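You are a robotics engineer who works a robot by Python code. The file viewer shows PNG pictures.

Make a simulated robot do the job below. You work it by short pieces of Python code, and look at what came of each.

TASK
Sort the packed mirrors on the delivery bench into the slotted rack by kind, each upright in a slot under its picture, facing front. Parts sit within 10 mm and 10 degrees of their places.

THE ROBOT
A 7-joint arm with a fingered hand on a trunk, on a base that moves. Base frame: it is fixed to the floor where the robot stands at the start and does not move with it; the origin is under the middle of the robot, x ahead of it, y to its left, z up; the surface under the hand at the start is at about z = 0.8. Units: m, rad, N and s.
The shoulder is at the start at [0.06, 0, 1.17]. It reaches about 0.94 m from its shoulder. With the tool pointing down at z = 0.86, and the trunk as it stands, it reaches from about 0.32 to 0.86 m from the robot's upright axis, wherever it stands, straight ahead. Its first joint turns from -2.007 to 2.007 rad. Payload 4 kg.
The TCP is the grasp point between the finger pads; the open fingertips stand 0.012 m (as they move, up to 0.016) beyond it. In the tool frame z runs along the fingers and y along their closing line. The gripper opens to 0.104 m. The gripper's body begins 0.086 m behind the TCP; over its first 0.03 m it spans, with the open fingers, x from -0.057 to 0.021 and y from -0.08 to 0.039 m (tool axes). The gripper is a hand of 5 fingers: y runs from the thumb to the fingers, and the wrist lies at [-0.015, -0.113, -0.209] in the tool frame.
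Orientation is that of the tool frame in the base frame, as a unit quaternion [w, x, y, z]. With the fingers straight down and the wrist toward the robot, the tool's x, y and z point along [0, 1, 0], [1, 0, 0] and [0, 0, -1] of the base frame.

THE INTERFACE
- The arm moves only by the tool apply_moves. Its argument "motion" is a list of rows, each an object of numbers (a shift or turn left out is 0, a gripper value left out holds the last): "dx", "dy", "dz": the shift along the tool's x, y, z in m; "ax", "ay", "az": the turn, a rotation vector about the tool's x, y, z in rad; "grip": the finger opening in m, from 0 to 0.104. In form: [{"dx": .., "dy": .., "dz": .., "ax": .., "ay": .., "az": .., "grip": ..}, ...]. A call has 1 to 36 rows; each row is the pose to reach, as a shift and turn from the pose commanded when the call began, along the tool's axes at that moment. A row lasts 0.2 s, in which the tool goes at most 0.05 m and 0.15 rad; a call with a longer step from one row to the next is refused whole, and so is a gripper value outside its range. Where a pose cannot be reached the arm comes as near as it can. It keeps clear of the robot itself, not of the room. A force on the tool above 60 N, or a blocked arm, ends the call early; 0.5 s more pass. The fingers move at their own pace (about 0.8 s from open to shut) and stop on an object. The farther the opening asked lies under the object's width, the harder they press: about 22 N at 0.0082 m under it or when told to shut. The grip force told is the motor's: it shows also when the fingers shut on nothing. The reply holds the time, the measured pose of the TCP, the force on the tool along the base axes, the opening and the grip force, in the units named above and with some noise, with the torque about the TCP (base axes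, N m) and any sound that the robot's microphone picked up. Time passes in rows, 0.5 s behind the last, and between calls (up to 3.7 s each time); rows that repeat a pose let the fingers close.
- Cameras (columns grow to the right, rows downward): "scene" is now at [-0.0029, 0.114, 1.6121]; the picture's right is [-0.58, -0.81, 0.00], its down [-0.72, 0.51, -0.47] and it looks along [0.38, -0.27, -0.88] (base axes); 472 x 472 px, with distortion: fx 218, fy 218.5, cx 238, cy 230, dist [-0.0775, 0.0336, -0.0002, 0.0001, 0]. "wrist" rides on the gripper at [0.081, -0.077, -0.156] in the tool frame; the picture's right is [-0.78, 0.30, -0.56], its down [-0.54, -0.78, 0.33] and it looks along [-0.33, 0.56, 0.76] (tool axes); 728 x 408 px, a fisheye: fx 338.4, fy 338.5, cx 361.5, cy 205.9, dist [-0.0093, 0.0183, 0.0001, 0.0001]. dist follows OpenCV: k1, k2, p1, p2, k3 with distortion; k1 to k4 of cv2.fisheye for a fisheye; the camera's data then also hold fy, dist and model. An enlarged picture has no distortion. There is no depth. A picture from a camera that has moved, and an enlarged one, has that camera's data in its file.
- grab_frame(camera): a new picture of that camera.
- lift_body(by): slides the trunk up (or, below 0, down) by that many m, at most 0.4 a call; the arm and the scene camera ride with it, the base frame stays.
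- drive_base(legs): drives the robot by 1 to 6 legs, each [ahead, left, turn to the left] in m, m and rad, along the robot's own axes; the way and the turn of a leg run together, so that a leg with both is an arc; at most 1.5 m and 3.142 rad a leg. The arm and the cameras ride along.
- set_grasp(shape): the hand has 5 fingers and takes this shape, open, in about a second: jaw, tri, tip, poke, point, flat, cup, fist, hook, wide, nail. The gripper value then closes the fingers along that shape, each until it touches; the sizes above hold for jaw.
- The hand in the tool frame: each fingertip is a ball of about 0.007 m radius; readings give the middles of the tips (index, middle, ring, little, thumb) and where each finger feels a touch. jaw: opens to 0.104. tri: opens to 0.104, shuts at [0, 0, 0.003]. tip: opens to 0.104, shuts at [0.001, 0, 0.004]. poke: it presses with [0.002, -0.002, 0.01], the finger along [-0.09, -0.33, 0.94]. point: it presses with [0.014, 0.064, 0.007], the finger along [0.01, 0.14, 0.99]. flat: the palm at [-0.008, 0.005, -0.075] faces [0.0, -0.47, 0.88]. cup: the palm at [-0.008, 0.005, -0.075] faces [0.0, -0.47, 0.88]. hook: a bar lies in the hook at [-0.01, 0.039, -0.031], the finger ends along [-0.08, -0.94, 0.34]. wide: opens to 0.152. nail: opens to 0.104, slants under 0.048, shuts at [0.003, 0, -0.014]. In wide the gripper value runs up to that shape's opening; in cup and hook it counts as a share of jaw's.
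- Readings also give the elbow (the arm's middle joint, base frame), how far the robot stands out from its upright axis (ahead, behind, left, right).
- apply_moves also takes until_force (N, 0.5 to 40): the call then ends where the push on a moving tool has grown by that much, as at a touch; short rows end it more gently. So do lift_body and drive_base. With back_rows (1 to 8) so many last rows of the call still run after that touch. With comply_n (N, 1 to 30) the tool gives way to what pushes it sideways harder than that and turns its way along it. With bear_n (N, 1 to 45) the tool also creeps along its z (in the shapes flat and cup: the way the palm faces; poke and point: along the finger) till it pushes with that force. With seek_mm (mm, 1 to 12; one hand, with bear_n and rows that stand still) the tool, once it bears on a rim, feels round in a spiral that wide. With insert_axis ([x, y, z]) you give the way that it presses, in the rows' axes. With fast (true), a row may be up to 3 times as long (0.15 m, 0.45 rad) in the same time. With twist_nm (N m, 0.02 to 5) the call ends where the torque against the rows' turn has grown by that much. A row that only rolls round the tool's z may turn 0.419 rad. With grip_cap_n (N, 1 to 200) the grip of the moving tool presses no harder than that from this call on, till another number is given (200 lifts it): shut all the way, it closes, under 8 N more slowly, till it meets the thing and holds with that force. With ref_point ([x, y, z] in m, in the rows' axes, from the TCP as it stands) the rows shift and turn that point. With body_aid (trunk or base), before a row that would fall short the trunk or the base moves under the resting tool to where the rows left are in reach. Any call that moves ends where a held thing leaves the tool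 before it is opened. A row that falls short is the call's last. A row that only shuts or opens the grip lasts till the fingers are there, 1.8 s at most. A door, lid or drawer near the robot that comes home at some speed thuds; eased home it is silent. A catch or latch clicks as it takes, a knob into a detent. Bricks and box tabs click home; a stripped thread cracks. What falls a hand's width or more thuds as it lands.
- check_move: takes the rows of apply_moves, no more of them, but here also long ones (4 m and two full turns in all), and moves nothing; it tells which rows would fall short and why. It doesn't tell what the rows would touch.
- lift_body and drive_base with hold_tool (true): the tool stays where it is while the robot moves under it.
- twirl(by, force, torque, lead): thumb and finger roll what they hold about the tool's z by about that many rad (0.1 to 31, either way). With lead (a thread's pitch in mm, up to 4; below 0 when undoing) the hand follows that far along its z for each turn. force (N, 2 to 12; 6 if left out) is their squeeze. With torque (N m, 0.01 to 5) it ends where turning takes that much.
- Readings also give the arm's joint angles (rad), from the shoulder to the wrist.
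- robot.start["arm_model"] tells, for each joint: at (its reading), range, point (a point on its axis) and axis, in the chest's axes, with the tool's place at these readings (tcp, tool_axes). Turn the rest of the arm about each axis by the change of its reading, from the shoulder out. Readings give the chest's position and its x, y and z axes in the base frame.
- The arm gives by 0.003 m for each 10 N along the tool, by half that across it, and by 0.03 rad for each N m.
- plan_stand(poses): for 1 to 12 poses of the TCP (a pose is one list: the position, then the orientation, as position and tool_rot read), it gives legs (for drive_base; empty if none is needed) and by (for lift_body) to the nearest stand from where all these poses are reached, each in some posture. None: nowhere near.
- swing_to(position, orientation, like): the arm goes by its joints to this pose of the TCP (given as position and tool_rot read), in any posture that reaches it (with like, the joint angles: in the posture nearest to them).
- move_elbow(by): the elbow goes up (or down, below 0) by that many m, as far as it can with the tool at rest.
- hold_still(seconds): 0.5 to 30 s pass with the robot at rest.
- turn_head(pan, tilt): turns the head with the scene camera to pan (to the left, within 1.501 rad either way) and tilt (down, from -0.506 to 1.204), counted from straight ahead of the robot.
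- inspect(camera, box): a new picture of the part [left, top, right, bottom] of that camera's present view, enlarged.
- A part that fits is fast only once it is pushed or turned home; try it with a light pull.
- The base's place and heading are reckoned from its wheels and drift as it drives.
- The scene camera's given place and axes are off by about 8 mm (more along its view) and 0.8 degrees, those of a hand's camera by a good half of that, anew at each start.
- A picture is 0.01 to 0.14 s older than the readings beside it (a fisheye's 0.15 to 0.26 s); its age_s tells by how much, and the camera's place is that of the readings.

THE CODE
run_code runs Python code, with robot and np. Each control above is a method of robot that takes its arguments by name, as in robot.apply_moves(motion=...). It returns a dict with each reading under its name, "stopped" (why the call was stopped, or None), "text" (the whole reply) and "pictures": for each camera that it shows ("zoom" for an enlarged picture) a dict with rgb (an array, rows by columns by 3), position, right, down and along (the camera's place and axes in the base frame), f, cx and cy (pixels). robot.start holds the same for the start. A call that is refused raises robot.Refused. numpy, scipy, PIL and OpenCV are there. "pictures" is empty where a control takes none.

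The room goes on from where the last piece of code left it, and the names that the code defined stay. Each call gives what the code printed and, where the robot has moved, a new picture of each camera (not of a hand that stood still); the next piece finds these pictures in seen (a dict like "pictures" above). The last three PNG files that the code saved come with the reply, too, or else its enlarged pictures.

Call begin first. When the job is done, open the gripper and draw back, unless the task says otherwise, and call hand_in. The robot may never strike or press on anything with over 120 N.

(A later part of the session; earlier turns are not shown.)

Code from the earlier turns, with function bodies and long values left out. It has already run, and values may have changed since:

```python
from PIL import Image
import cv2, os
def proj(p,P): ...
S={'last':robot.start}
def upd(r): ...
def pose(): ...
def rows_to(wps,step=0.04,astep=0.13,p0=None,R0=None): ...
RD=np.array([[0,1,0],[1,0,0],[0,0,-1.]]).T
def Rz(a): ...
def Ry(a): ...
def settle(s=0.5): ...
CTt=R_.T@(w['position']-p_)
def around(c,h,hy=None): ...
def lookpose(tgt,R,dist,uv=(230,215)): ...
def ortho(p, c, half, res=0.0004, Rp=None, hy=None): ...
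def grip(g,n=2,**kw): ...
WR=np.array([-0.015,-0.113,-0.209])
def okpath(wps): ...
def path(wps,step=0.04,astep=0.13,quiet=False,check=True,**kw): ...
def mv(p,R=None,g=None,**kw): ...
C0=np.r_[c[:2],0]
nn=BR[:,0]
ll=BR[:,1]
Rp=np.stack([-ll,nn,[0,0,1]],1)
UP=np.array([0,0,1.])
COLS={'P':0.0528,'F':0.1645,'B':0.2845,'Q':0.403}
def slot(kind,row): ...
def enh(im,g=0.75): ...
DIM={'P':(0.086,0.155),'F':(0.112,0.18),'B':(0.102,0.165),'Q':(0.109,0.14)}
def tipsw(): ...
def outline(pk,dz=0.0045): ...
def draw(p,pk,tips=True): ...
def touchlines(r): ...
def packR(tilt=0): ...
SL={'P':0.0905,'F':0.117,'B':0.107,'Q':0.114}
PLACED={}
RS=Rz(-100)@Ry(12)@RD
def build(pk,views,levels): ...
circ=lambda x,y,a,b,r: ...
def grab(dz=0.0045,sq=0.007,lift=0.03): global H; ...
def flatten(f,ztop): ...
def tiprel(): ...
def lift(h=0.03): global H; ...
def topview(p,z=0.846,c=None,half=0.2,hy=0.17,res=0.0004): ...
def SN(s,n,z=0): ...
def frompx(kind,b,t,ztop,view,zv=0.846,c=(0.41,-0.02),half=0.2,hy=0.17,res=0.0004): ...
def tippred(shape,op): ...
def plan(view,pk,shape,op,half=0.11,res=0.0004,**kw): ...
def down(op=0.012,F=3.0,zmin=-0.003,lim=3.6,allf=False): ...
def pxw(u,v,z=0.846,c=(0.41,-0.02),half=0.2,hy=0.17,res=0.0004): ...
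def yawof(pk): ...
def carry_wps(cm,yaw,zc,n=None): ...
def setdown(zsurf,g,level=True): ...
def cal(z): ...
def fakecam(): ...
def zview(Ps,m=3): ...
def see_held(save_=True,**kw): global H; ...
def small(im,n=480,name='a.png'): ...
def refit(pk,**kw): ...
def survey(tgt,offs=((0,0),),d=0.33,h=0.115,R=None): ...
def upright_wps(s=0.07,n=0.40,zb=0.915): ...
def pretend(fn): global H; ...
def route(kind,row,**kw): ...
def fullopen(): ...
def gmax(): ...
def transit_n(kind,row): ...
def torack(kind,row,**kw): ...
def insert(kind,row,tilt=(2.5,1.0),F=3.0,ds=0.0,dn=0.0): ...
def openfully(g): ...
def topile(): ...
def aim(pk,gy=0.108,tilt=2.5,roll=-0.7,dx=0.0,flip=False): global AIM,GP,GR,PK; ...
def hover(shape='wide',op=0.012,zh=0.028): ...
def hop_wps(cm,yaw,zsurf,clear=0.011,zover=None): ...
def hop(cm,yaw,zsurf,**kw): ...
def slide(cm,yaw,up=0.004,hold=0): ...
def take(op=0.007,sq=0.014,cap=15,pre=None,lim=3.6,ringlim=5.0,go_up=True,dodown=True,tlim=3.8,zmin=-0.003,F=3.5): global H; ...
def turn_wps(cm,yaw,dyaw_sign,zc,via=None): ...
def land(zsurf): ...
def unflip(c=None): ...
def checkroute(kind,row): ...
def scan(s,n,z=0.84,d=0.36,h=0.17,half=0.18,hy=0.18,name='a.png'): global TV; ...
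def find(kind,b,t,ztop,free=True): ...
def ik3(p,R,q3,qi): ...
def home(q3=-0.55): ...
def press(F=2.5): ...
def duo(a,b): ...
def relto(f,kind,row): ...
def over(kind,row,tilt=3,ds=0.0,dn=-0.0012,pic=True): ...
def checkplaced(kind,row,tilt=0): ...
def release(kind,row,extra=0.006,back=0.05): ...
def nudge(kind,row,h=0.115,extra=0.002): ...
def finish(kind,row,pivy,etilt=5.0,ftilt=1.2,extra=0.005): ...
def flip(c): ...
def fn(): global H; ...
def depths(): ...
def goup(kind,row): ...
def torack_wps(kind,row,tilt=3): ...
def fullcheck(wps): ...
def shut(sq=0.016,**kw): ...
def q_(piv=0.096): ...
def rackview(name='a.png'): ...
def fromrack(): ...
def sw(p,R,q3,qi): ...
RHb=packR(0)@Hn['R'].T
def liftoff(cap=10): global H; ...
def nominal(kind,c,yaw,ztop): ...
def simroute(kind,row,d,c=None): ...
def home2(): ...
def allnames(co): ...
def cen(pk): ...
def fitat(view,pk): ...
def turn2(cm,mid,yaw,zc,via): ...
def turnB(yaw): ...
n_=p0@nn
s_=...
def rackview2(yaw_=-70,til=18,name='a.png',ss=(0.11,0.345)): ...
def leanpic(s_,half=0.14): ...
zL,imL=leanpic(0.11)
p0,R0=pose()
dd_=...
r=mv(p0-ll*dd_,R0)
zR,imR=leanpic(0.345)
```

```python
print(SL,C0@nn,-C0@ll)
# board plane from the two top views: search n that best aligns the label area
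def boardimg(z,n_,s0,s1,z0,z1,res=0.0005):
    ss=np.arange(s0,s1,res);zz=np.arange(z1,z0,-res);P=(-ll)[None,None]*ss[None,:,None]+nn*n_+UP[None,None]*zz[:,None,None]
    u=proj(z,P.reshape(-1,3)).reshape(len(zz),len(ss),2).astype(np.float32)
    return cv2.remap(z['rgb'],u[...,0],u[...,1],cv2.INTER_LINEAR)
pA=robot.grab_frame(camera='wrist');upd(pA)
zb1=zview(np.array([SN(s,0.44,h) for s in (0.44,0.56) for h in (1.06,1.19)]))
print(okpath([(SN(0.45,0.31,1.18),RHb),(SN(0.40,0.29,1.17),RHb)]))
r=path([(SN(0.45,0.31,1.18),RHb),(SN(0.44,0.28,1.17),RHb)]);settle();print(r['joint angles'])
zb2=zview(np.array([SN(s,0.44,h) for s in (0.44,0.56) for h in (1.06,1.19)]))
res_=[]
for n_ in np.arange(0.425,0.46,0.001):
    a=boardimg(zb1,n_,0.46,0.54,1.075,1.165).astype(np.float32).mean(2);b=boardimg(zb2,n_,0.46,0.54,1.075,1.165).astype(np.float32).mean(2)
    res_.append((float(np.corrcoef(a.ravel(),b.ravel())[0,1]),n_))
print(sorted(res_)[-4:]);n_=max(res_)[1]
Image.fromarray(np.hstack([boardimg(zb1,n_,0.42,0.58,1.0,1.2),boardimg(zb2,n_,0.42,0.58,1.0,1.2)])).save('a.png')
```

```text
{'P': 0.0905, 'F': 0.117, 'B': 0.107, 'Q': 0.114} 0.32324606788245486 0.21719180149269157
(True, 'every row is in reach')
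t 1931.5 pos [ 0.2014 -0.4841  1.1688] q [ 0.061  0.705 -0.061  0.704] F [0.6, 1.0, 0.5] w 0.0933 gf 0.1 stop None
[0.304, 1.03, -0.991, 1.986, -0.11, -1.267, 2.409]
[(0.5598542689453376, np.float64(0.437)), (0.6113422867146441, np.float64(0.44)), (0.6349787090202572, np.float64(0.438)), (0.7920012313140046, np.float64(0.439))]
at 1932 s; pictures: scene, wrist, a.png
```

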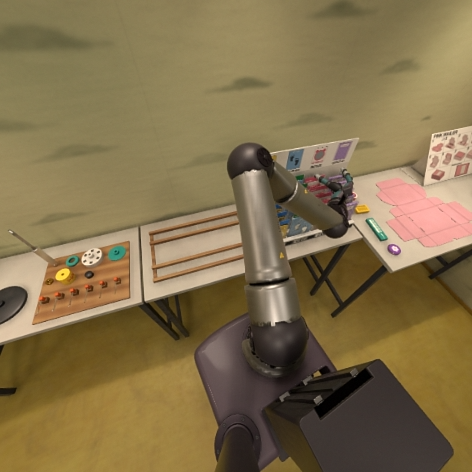

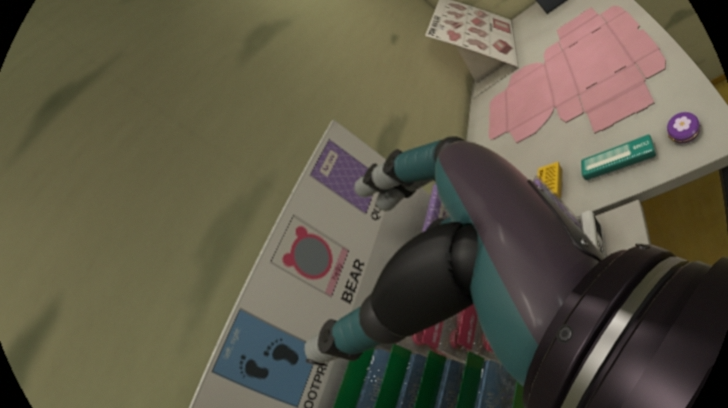

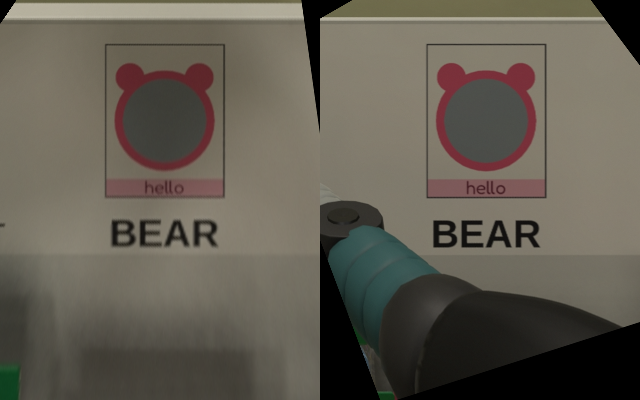

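```python
r=upd(robot.set_grasp(shape='point'));r=settle();tp=np.array(r['fingertips']);print(tp,r['width'])
TIP=tp[0].copy();RPt=RHb@Ry(-55);print(RPt[:,2]@nn,RPt[:,2]@UP)
def tippose(P): return P-RPt@TIP,RPt
topF=slot('F',0)+UP*0.1805+nn*0.0183
P1=topF+nn*0.003+UP*0.04
wps=[tippose(SN(0.39,0.35,1.16)),tippose(P1-nn*0.02+UP*0.01),tippose(P1)]
print(okpath(wps+[tippose(P1-UP*0.04),tippose(P1-UP*0.04-nn*0.02)]))
p,R=tippose(P1-UP*0.033)
for nm,q in [('cam',CTt),('wrist',WR)]+[(i,tp[i]) for i in range(5)]:
    w_=p+R@q;print(nm,round(-w_@ll,3),round(w_@nn,3),round(w_[2],3))
```

```text
[[ 0.0133  0.0624  0.0002]
 [-0.01   -0.0077 -0.0582]
 [-0.025  -0.0095 -0.0632]
 [-0.0365 -0.0105 -0.0661]
 [ 0.0171  0.0313 -0.0274]] 0.0
0.5735764363510459 -0.8191520442889918
(True, 'every row is in reach')
cam 0.243 0.39 1.24
wrist 0.206 0.281 1.228
0 0.382 0.425 1.073
1 0.312 0.372 1.108
2 0.31 0.357 1.103
3 0.309 0.346 1.099
4 0.351 0.412 1.098
at 1934 s; pictures: scene, wrist
```

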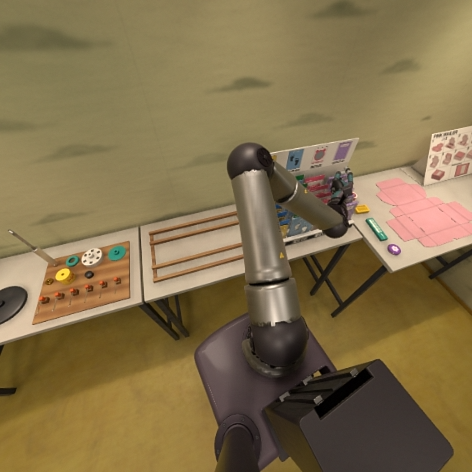

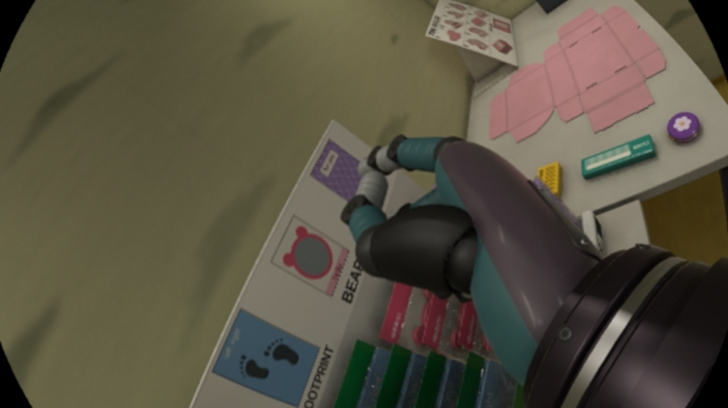

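```python
r=path(wps[:1]);print(r['joint angles'],r['elbow'])
r=path(wps[1:]+[tippose(topF+nn*0.003+UP*0.018)],step=0.01,until_force=3.0);r=settle()
tw=tipsw()[0];print((np.array([-(tw-topF)@ll,(tw-topF)@nn,(tw-topF)[2]])*1000).round(1),r['mean force'])
pkF=dict(kind='F',o=slot('F',0)-nn*0.0016,R=packR(-6.3))
z=zview(np.vstack([outline(pkF)[2:],around(topF,0.04)]),m=10)
small(draw(z,pkF),600)
```

```text
t 1936.9 pos [ 0.2789 -0.3784  1.1532] q [ 0.025  0.95  -0.08   0.301] F [0.4, -0.4, -0.4] w 0.0 gf 0.1 stop None
[0.459, 0.386, -0.222, 1.824, -1.07, 0.297, 2.264] [-0.0467, -0.0552, 1.5231]
t 1941.9 pos [ 0.3545 -0.3852  1.078 ] q [ 0.024  0.95  -0.08   0.301] F [0.3, 0.5, -0.7] w 0.0 gf 0.1 stop None
[ 0.2  4.3 19. ] [0.02, -0.28, 0.26]
at 1942 s; pictures: scene, wrist, a.png
```

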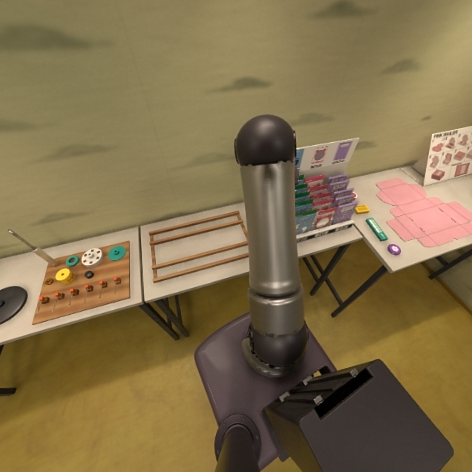

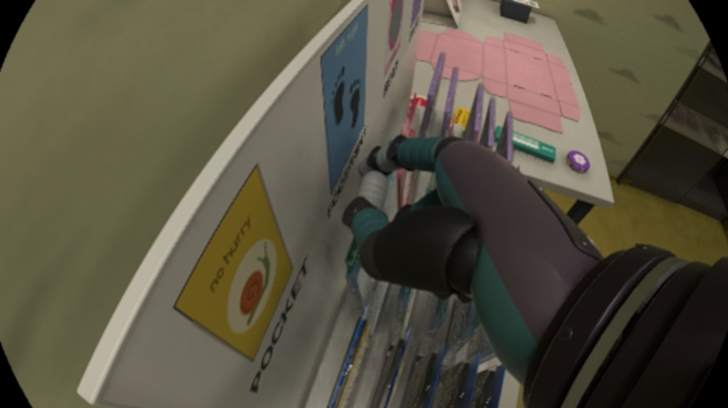

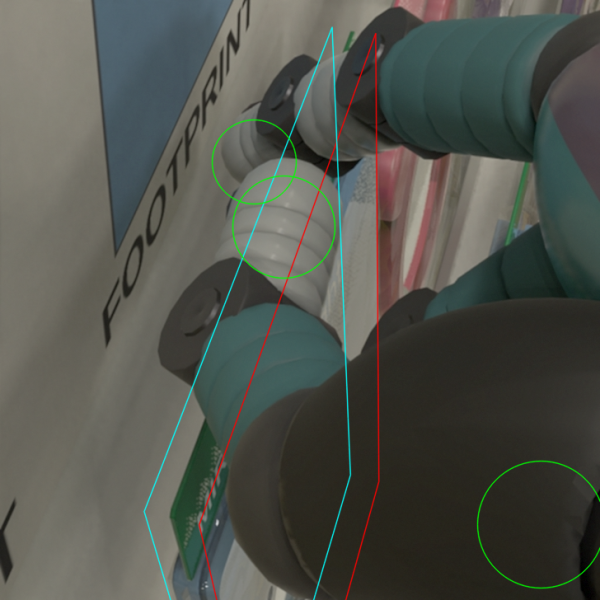

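```python
def tiprep(top): 
    tw=tipsw()[0];return (np.array([-(tw-top)@ll,(tw-top)@nn,(tw-top)[2]])*1000).round(1)
def straighten(top,drag):
    r=upd(robot.apply_moves(motion=rows_to([tippose(top+nn*0.002+UP*0.0105)],step=0.002),until_force=2.0));r=settle();print(tiprep(top),r['mean force'],touchlines(r))
    for i in range(7):
        if touchlines(r) and r['mean force'][2]>0.5 or r['mean force'][2]>1.2: break
        r=upd(robot.apply_moves(motion=rows_to([tippose(top+nn*0.002+UP*(0.0093-0.0012*i))],step=0.002)));r=settle();print(tiprep(top),r['mean force'],touchlines(r))
    else: raise RuntimeError('no touch')
    z0=0.0093-0.0012*(i-1)
    r=upd(robot.apply_moves(motion=rows_to([tippose(top+nn*(0.002-drag)+UP*(z0+0.0008))],step=0.002),until_force=3.0));print(r['stopped']);r=settle();print('dragged',tiprep(top),r['mean force'],touchlines(r))
    r=upd(robot.apply_moves(motion=rows_to([tippose(top+nn*(0.002-drag)+UP*0.014)],step=0.002)));r=path([tippose(top+nn*(0.002-drag)+UP*0.04)],step=0.01,quiet=True);settle()
straighten(topF,0.018)
pkF=dict(kind='F',o=slot('F',0),R=packR(0))
z=zview(np.vstack([outline(pkF)[2:],around(topF,0.04)]),m=10)
small(draw(z,pkF,False),600)
```

```text
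[1.6 0.6 9.7] [0.04, 0.42, 0.17] []
[-1.6  2.5 10. ] [-0.01, -0.1, 0.29] []
[0.  2.3 7.3] [-0.22, -0.09, -0.5] []
[1.  1.5 5. ] [0.05, 0.09, -0.13] []
[-0.8  2.7  7.1] [0.02, -0.18, -0.06] []
[-0.2  1.5  5. ] [-0.01, -0.16, 0.83] ['touch: [[0.0093, 0.0618, 0.0058], -, -, -, -]']
None
dragged [ -0.3 -13.4   5.7] [-0.01, 0.19, 1.12] ['touch: [[0.0103, 0.0627, 0.0034], -, -, -, -]']
at 1956 s; pictures: scene, wrist, a.png
```

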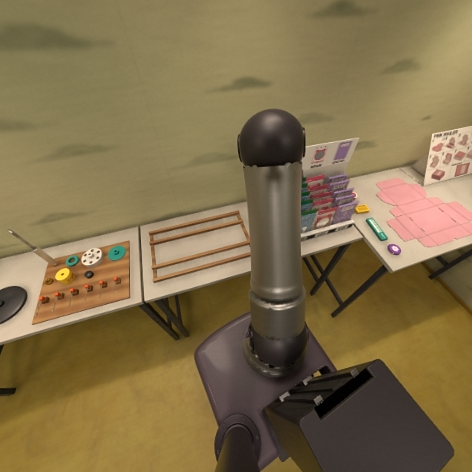

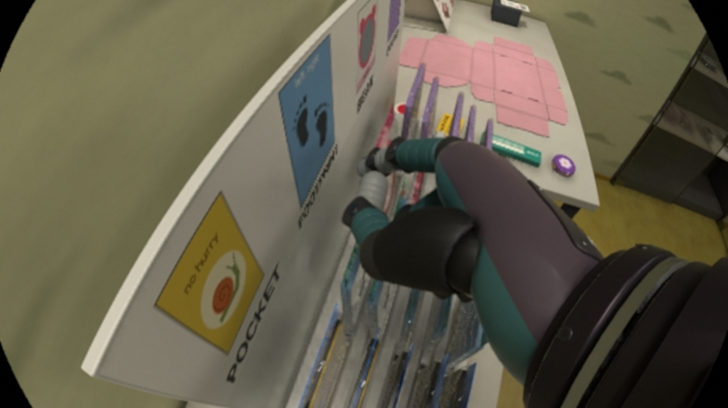

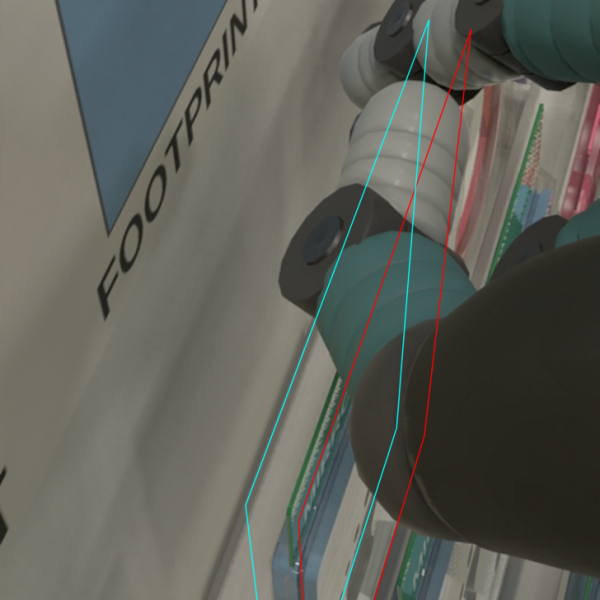

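```python
topB=slot('B',0)+UP*0.1545+nn*0.0158-ll*0.025
wps=[tippose(topF-nn*0.03+UP*0.06),tippose(topB-nn*0.02+UP*0.085),tippose(topB+nn*0.001+UP*0.04),tippose(topB+nn*0.002+UP*0.018)]
ok,t_=okpath(wps+[tippose(topB),tippose(topB-nn*0.02)]);print(t_);assert ok
r=path(wps[:2],step=0.025);r=path(wps[2:],step=0.008,until_force=3.0);assert not r['stopped'];r=settle();print(tiprep(topB),r['mean force'],touchlines(r),r['elbow'])
pkB=dict(kind='B',o=slot('B',0)-nn*0.0016,R=packR(-6.3))
z=zview(np.vstack([outline(pkB)[2:],around(topB,0.04)]),m=10);a=draw(z,pkB,False)
straighten(topB,0.014)
pkB=dict(kind='B',o=slot('B',0),R=packR(0))
z=zview(np.vstack([outline(pkB)[2:],around(topB,0.04)]),m=10)
duo(a,draw(z,pkB,False))
```

```text
every row is in reach
t 1959.0 pos [ 0.3047 -0.5242  1.1156] q [ 0.025  0.951 -0.079  0.297] F [-0.8, 0.4, 0.3] w 0.0001 gf 0.0 stop None
t 1962.2 pos [ 0.3261 -0.5252  1.0539] q [ 0.023  0.949 -0.085  0.301] F [0.3, -0.3, 0.2] w 0.0001 gf 0.1 stop None
[-1.4  2.3 20.9] [-0.01, 0.14, 0.01] [] [0.0345, -0.1748, 1.4237]
[1.4 1.4 9.8] [0.06, 0.2, -0.45] []
[ 1.5  2.4 10.4] [-0.56, 0.04, -0.12] []
[0.1 2.  8.4] [0.04, 0.07, -0.11] []
[1.4 2.  7.1] [0.13, -0.11, 0.17] []
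[1.3 1.  6.8] [-0.49, -0.32, -0.37] []
[-1.2  3.7  5.7] [0.22, 0.0, 0.23] []
[-0.2  2.2  4.7] [-0.3, -0.21, -0.19] []
[1.5 1.3 2.5] [0.0, 0.33, -0.12] []
Traceback (most recent call last):
  File "code212", line 7, in <module>
    straighten(topB,0.014)
    ~~~~~~~~~~^^^^^^^^^^^^
  File "code211", line 8, in straighten
    else: raise RuntimeError('no touch')
          ^^^^^^^^^^^^^^^^^^^^^^^^^^^^^^
RuntimeError: no touch
at 1973 s; pictures: scene, wrist, 2403_zoom.png
```

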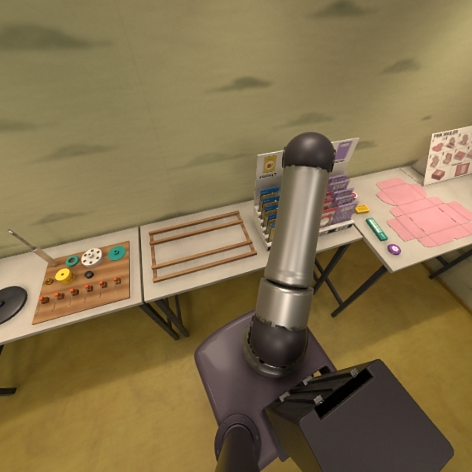

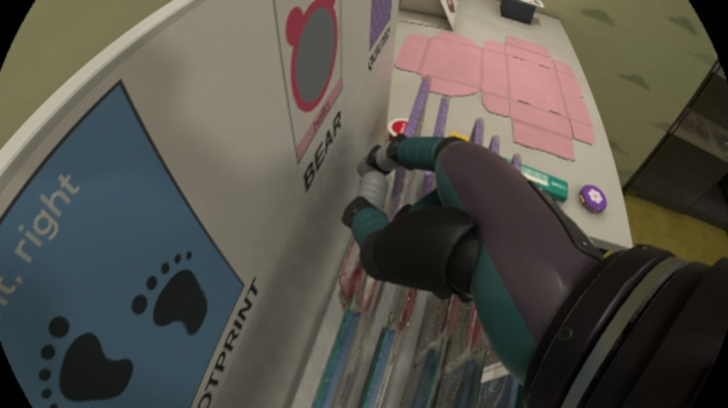

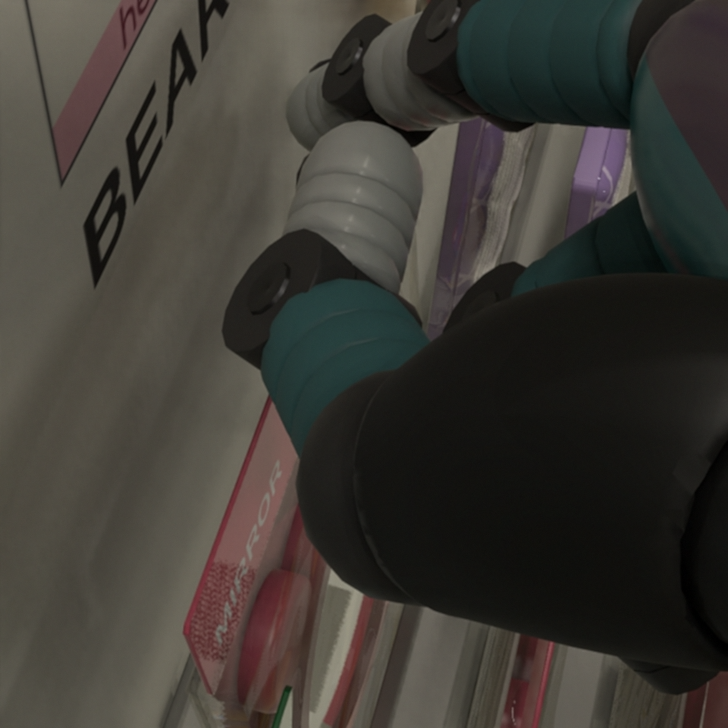

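```python
pkB=dict(kind='B',o=slot('B',0)-nn*0.0016,R=packR(-6.3))
z=zview(np.vstack([outline(pkB)[2:],around(topB,0.04)]),m=10);b=draw(z,pkB,True)
duo(a,b)
```

```text
at 1973 s; pictures: a.png
```

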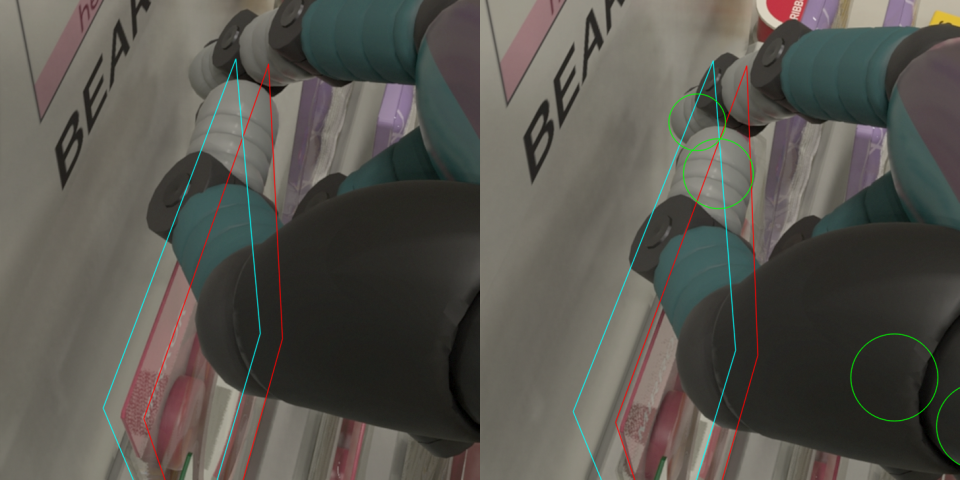

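```python
r=upd(robot.apply_moves(motion=rows_to([tippose(topB+nn*(0.002-0.009)+UP*0.0025)],step=0.0015),until_force=2.5));print(r['stopped']);r=settle();print(tiprep(topB),r['mean force'],touchlines(r))
r=upd(robot.apply_moves(motion=rows_to([tippose(topB+nn*(0.002-0.007)+UP*0.014)],step=0.002)));r=path([tippose(topB+nn*(-0.012)+UP*0.045)],step=0.01,quiet=True);settle()
pkB=dict(kind='B',o=slot('B',0),R=packR(0))
z=zview(np.vstack([outline(pkB)[2:],around(topB,0.04)]),m=10);small(draw(z,pkB,False),560)
```

```text
None
[ 2.2 -7.2  3.7] [-0.34, -0.06, -0.16] []
at 1979 s; pictures: scene, wrist, a.png
```

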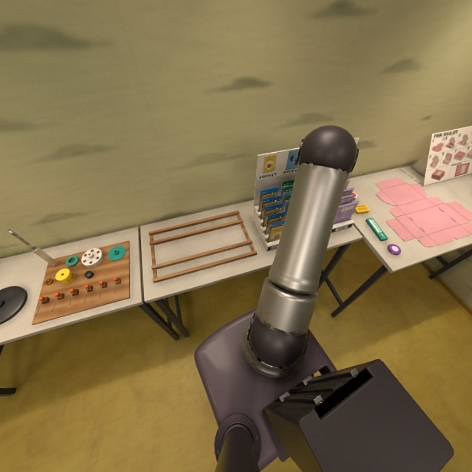

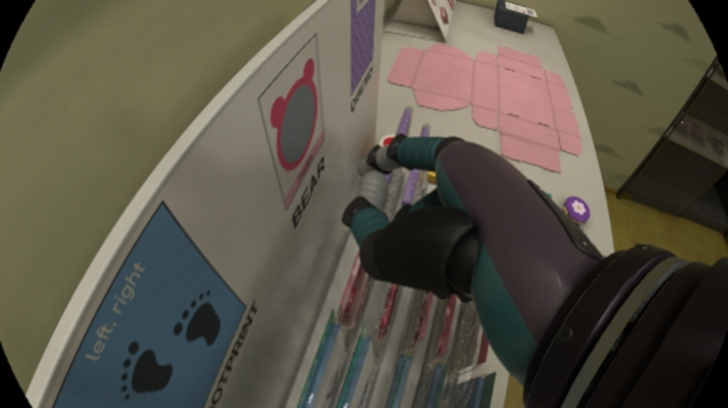

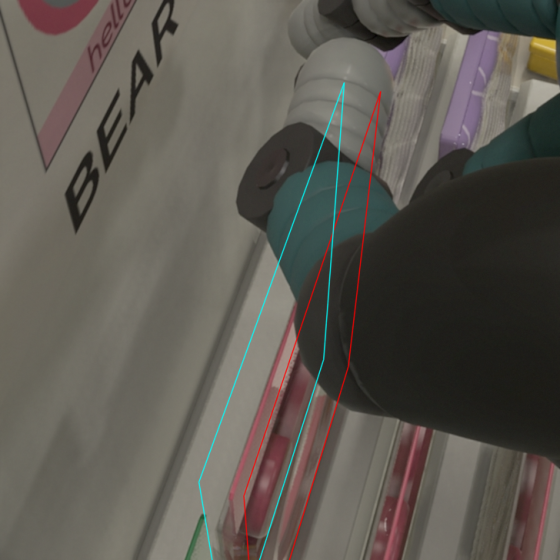

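```python
r=path([tippose(SN(0.52,0.36,1.16)),tippose(SN(0.45,0.33,1.19))],step=0.025)
upd(robot.set_grasp(shape='jaw'));settle()
R=Rz(-70)@Ry(18)@RD
pR_=lookpose(C0+nn*0.012-ll*0.28+UP*1.0,R,0.36)[0];pL_=lookpose(C0+nn*0.012-ll*0.12+UP*1.0,R,0.36)[0]
print(okpath([(pL_,R),(pR_,R)]))
r=mv(pL_,R);settle();print(r['joint angles']);zL,imL=leanpic(0.11)
if okpath([(pR_,R)])[0]: r=mv(pR_,R);settle()
zR,imR=leanpic(0.345)
Image.fromarray(np.hstack([imL,imR])).save('a.png')
```

```text
t 1981.2 pos [ 0.2476 -0.4361  1.1835] q [ 0.027  0.949 -0.083  0.302] F [-0.2, -0.3, -0.2] w 0.0957 gf 0.0 stop None
(True, 'every row is in reach')
t 1985.2 pos [ 0.2042 -0.4102  1.1862] q [-0.153  0.973  0.171 -0.029] F [-0.2, -0.7, 0.4] w 0.0977 gf 0.0 stop None
[1.204, 0.546, 0.567, 1.325, -0.501, 1.082, 0.654]
t 1987.8 pos [ 0.1796 -0.5673  1.1872] q [-0.153  0.973  0.172 -0.026] F [0.4, -0.2, 0.7] w 0.0977 gf 0.1 stop None
at 1989 s; pictures: scene, wrist, a.png
```

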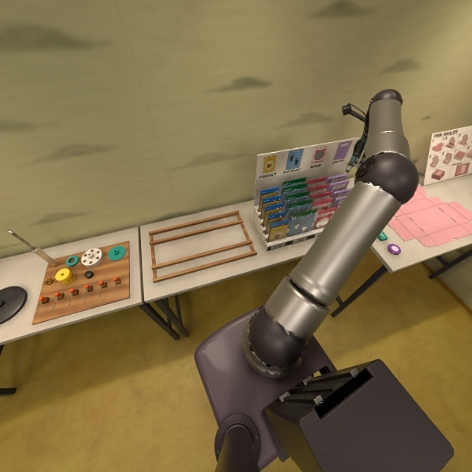

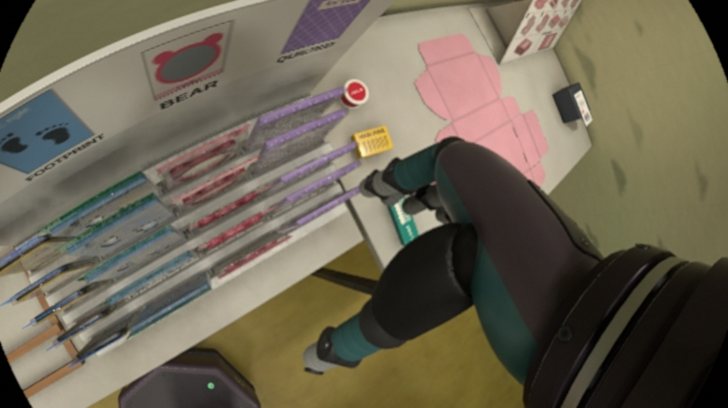

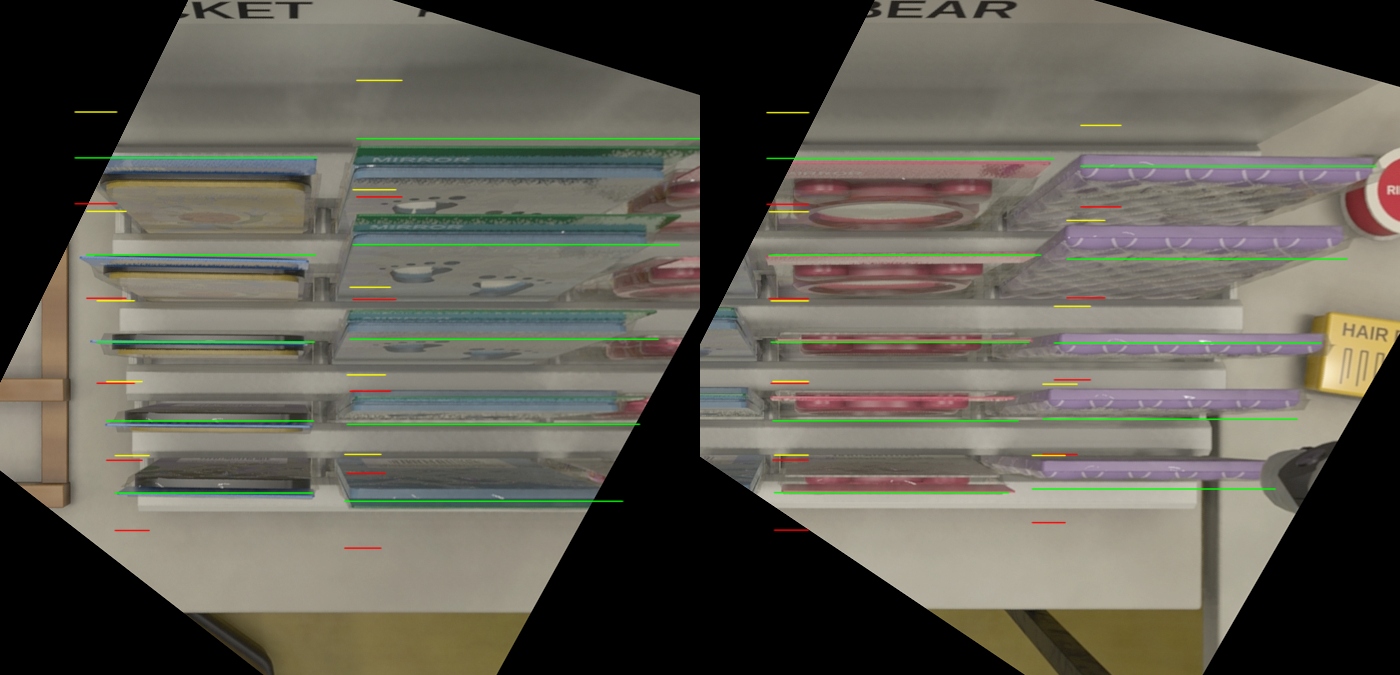

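```python
p0,R0=pose()
r=path([(SN(0.25,0.27,1.19),R0),(SN(0.05,0.29,1.14),RS),(SN(-0.08,0.29,1.08),RS)]);grip(0.104,3);r=settle(2.0);print(r['joint angles'],r['elbow'],r['width'])
sc=robot.grab_frame(camera='scene')['pictures']['scene']
a=robot.inspect(camera='scene',box=[245,128,375,258])['pictures']['zoom']['rgb']
b=robot.inspect(camera='scene',box=[130,150,430,330])['pictures']['zoom']['rgb']
Image.fromarray(a).resize((900,900),Image.LANCZOS).save('a.png');Image.fromarray(b).resize((1000,int(1000*b.shape[0]/b.shape[1])),Image.LANCZOS).save('b.png')
```

```text
t 1994.8 pos [0.2964 0.0313 1.0839] q [-0.102  0.991 -0.087  0.009] F [0.1, -0.9, -1.3] w 0.0977 gf 0.2 stop None
[0.234, 0.59, 0.611, 1.627, -0.728, 1.339, 2.368] [0.0262, -0.0433, 1.4882] 0.0977
at 1999 s; pictures: scene, wrist, a.png, b.png
```

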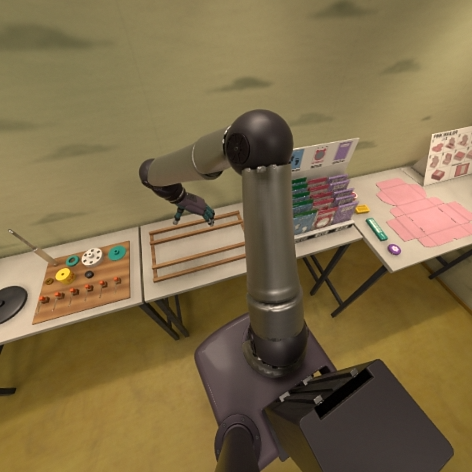

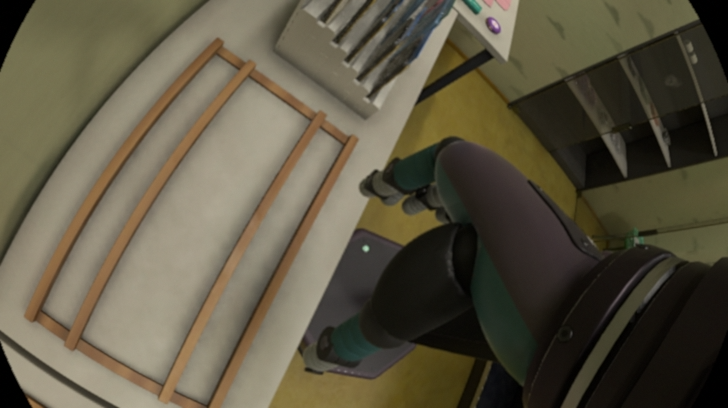

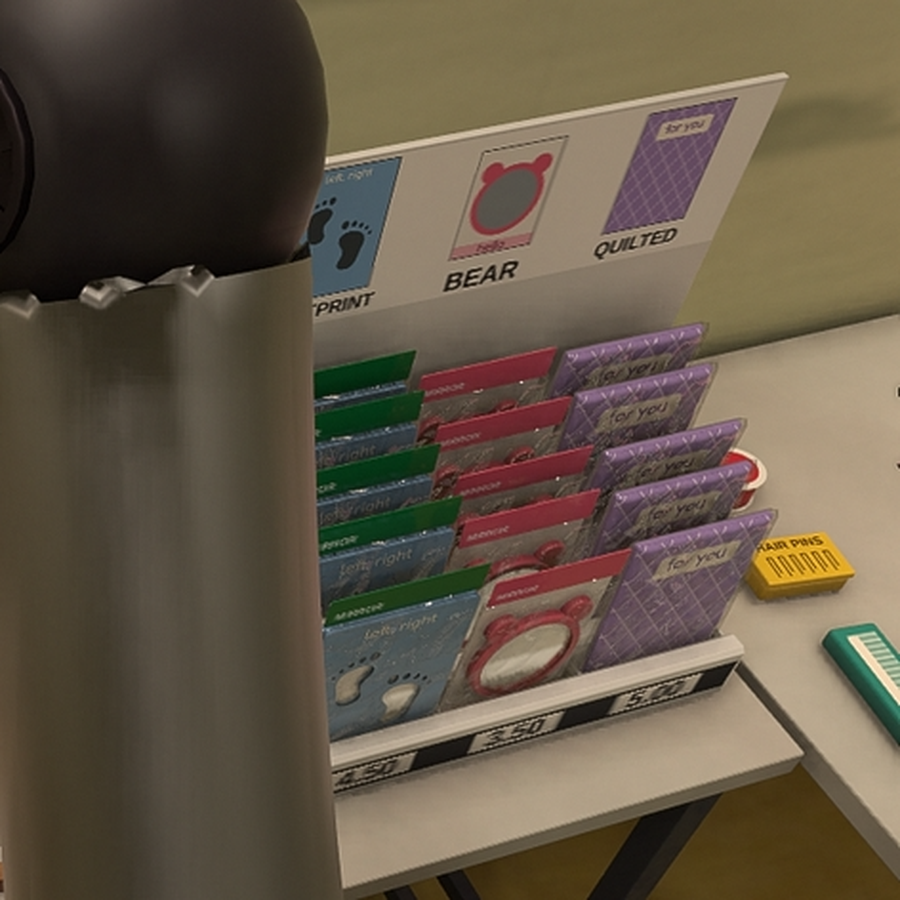

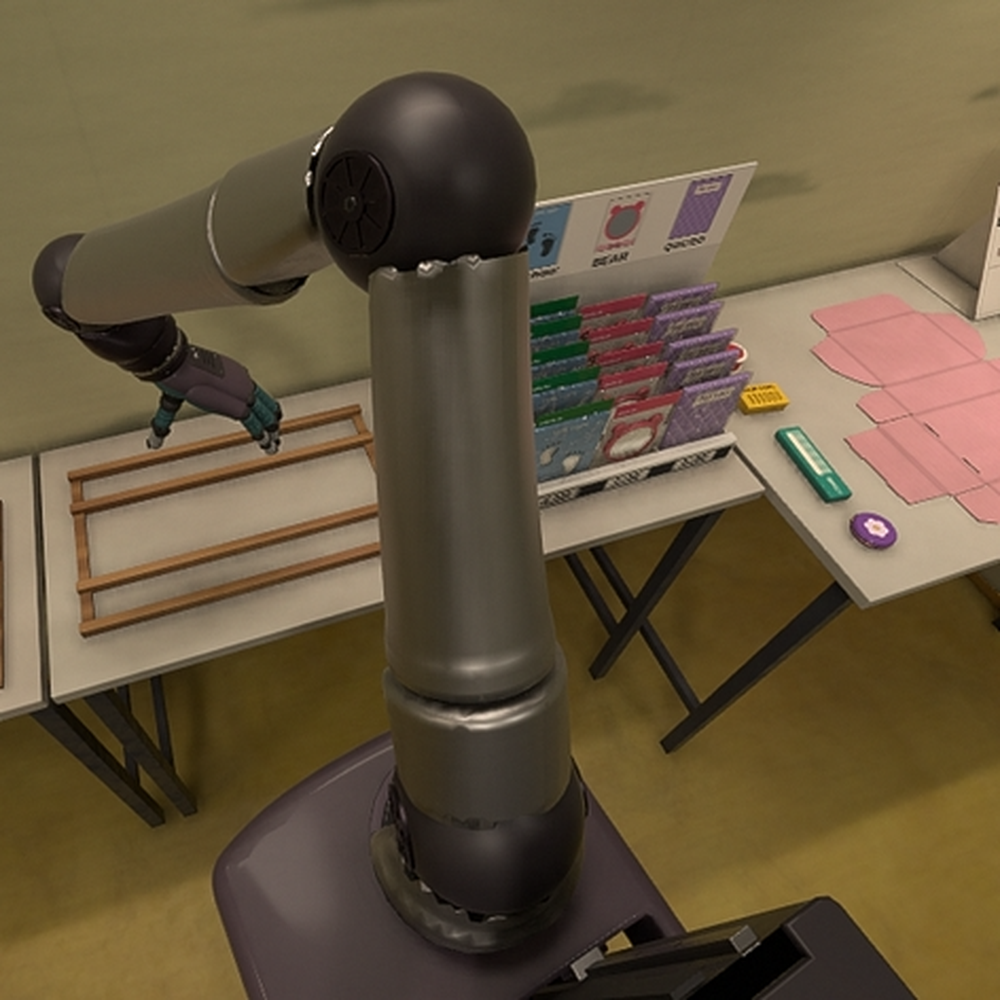

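```python
home2();r=path([(SN(-0.12,0.30,1.08),RS)]);fullopen();settle(1.0)
a=robot.inspect(camera='scene',box=[245,128,375,258])['pictures']['zoom']['rgb']
Image.fromarray(a).resize((900,900),Image.LANCZOS).save('a.png');print(len(PLACED),S['last']['width'],S['last']['mean force'])
```

```text
t 2004.5 pos [ 0.3779 -0.0458  1.0507] q [-0.103  0.991 -0.087  0.009] F [-0.2, 0.2, -0.6] w 0.0977 gf 0.1 stop None
[-0.218, 0.754, -0.283, 1.363, -0.262, 1.138, 1.871]
t 2005.8 pos [ 0.3776 -0.0437  1.0506] q [-0.105  0.991 -0.087  0.007] F [0.3, -0.1, 0.2] w 0.0977 gf 0.0 stop None
[-0.375, 0.803, -0.543, 1.361, -0.056, 1.122, 1.738]
[-0.375, 0.803, -0.543, 1.361, -0.056, 1.122, 1.738] [0.071, 0.0952, 1.4424] [-0.222, 0.0012, 1.1976]
t 2007.4 pos [0.3179 0.0647 1.0787] q [-0.102  0.991 -0.088  0.01 ] F [0.1, 0.5, 0.4] w 0.0977 gf 0.0 stop None
open [ 0.0585  0.0597 -0.0595]
20 0.0958 [0.02, -0.06, -0.12]
at 2019 s; pictures: scene, wrist, a.png
```

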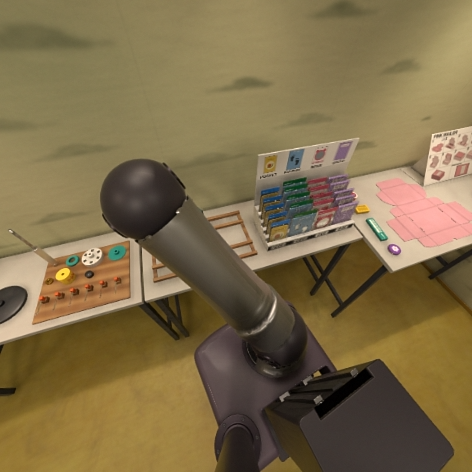

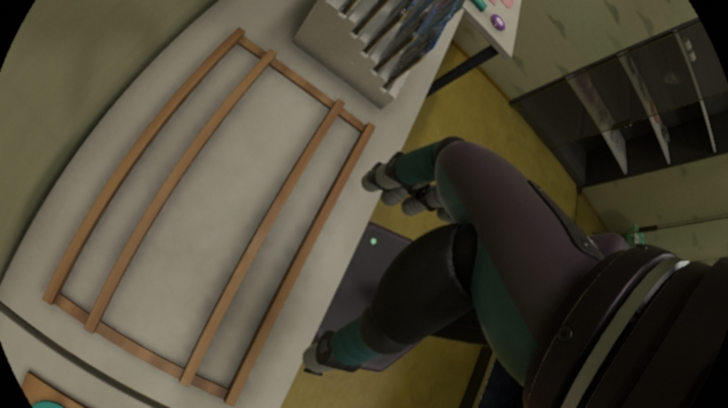

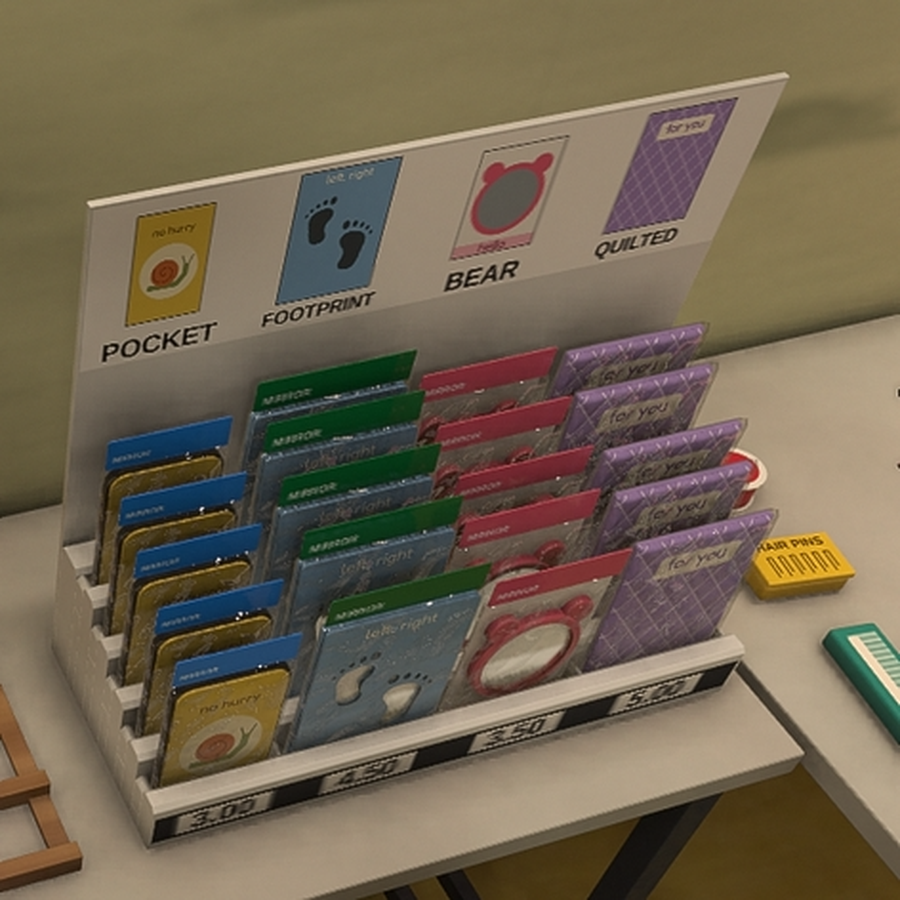

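Request:
hand_in()

```text
Handed in.
```

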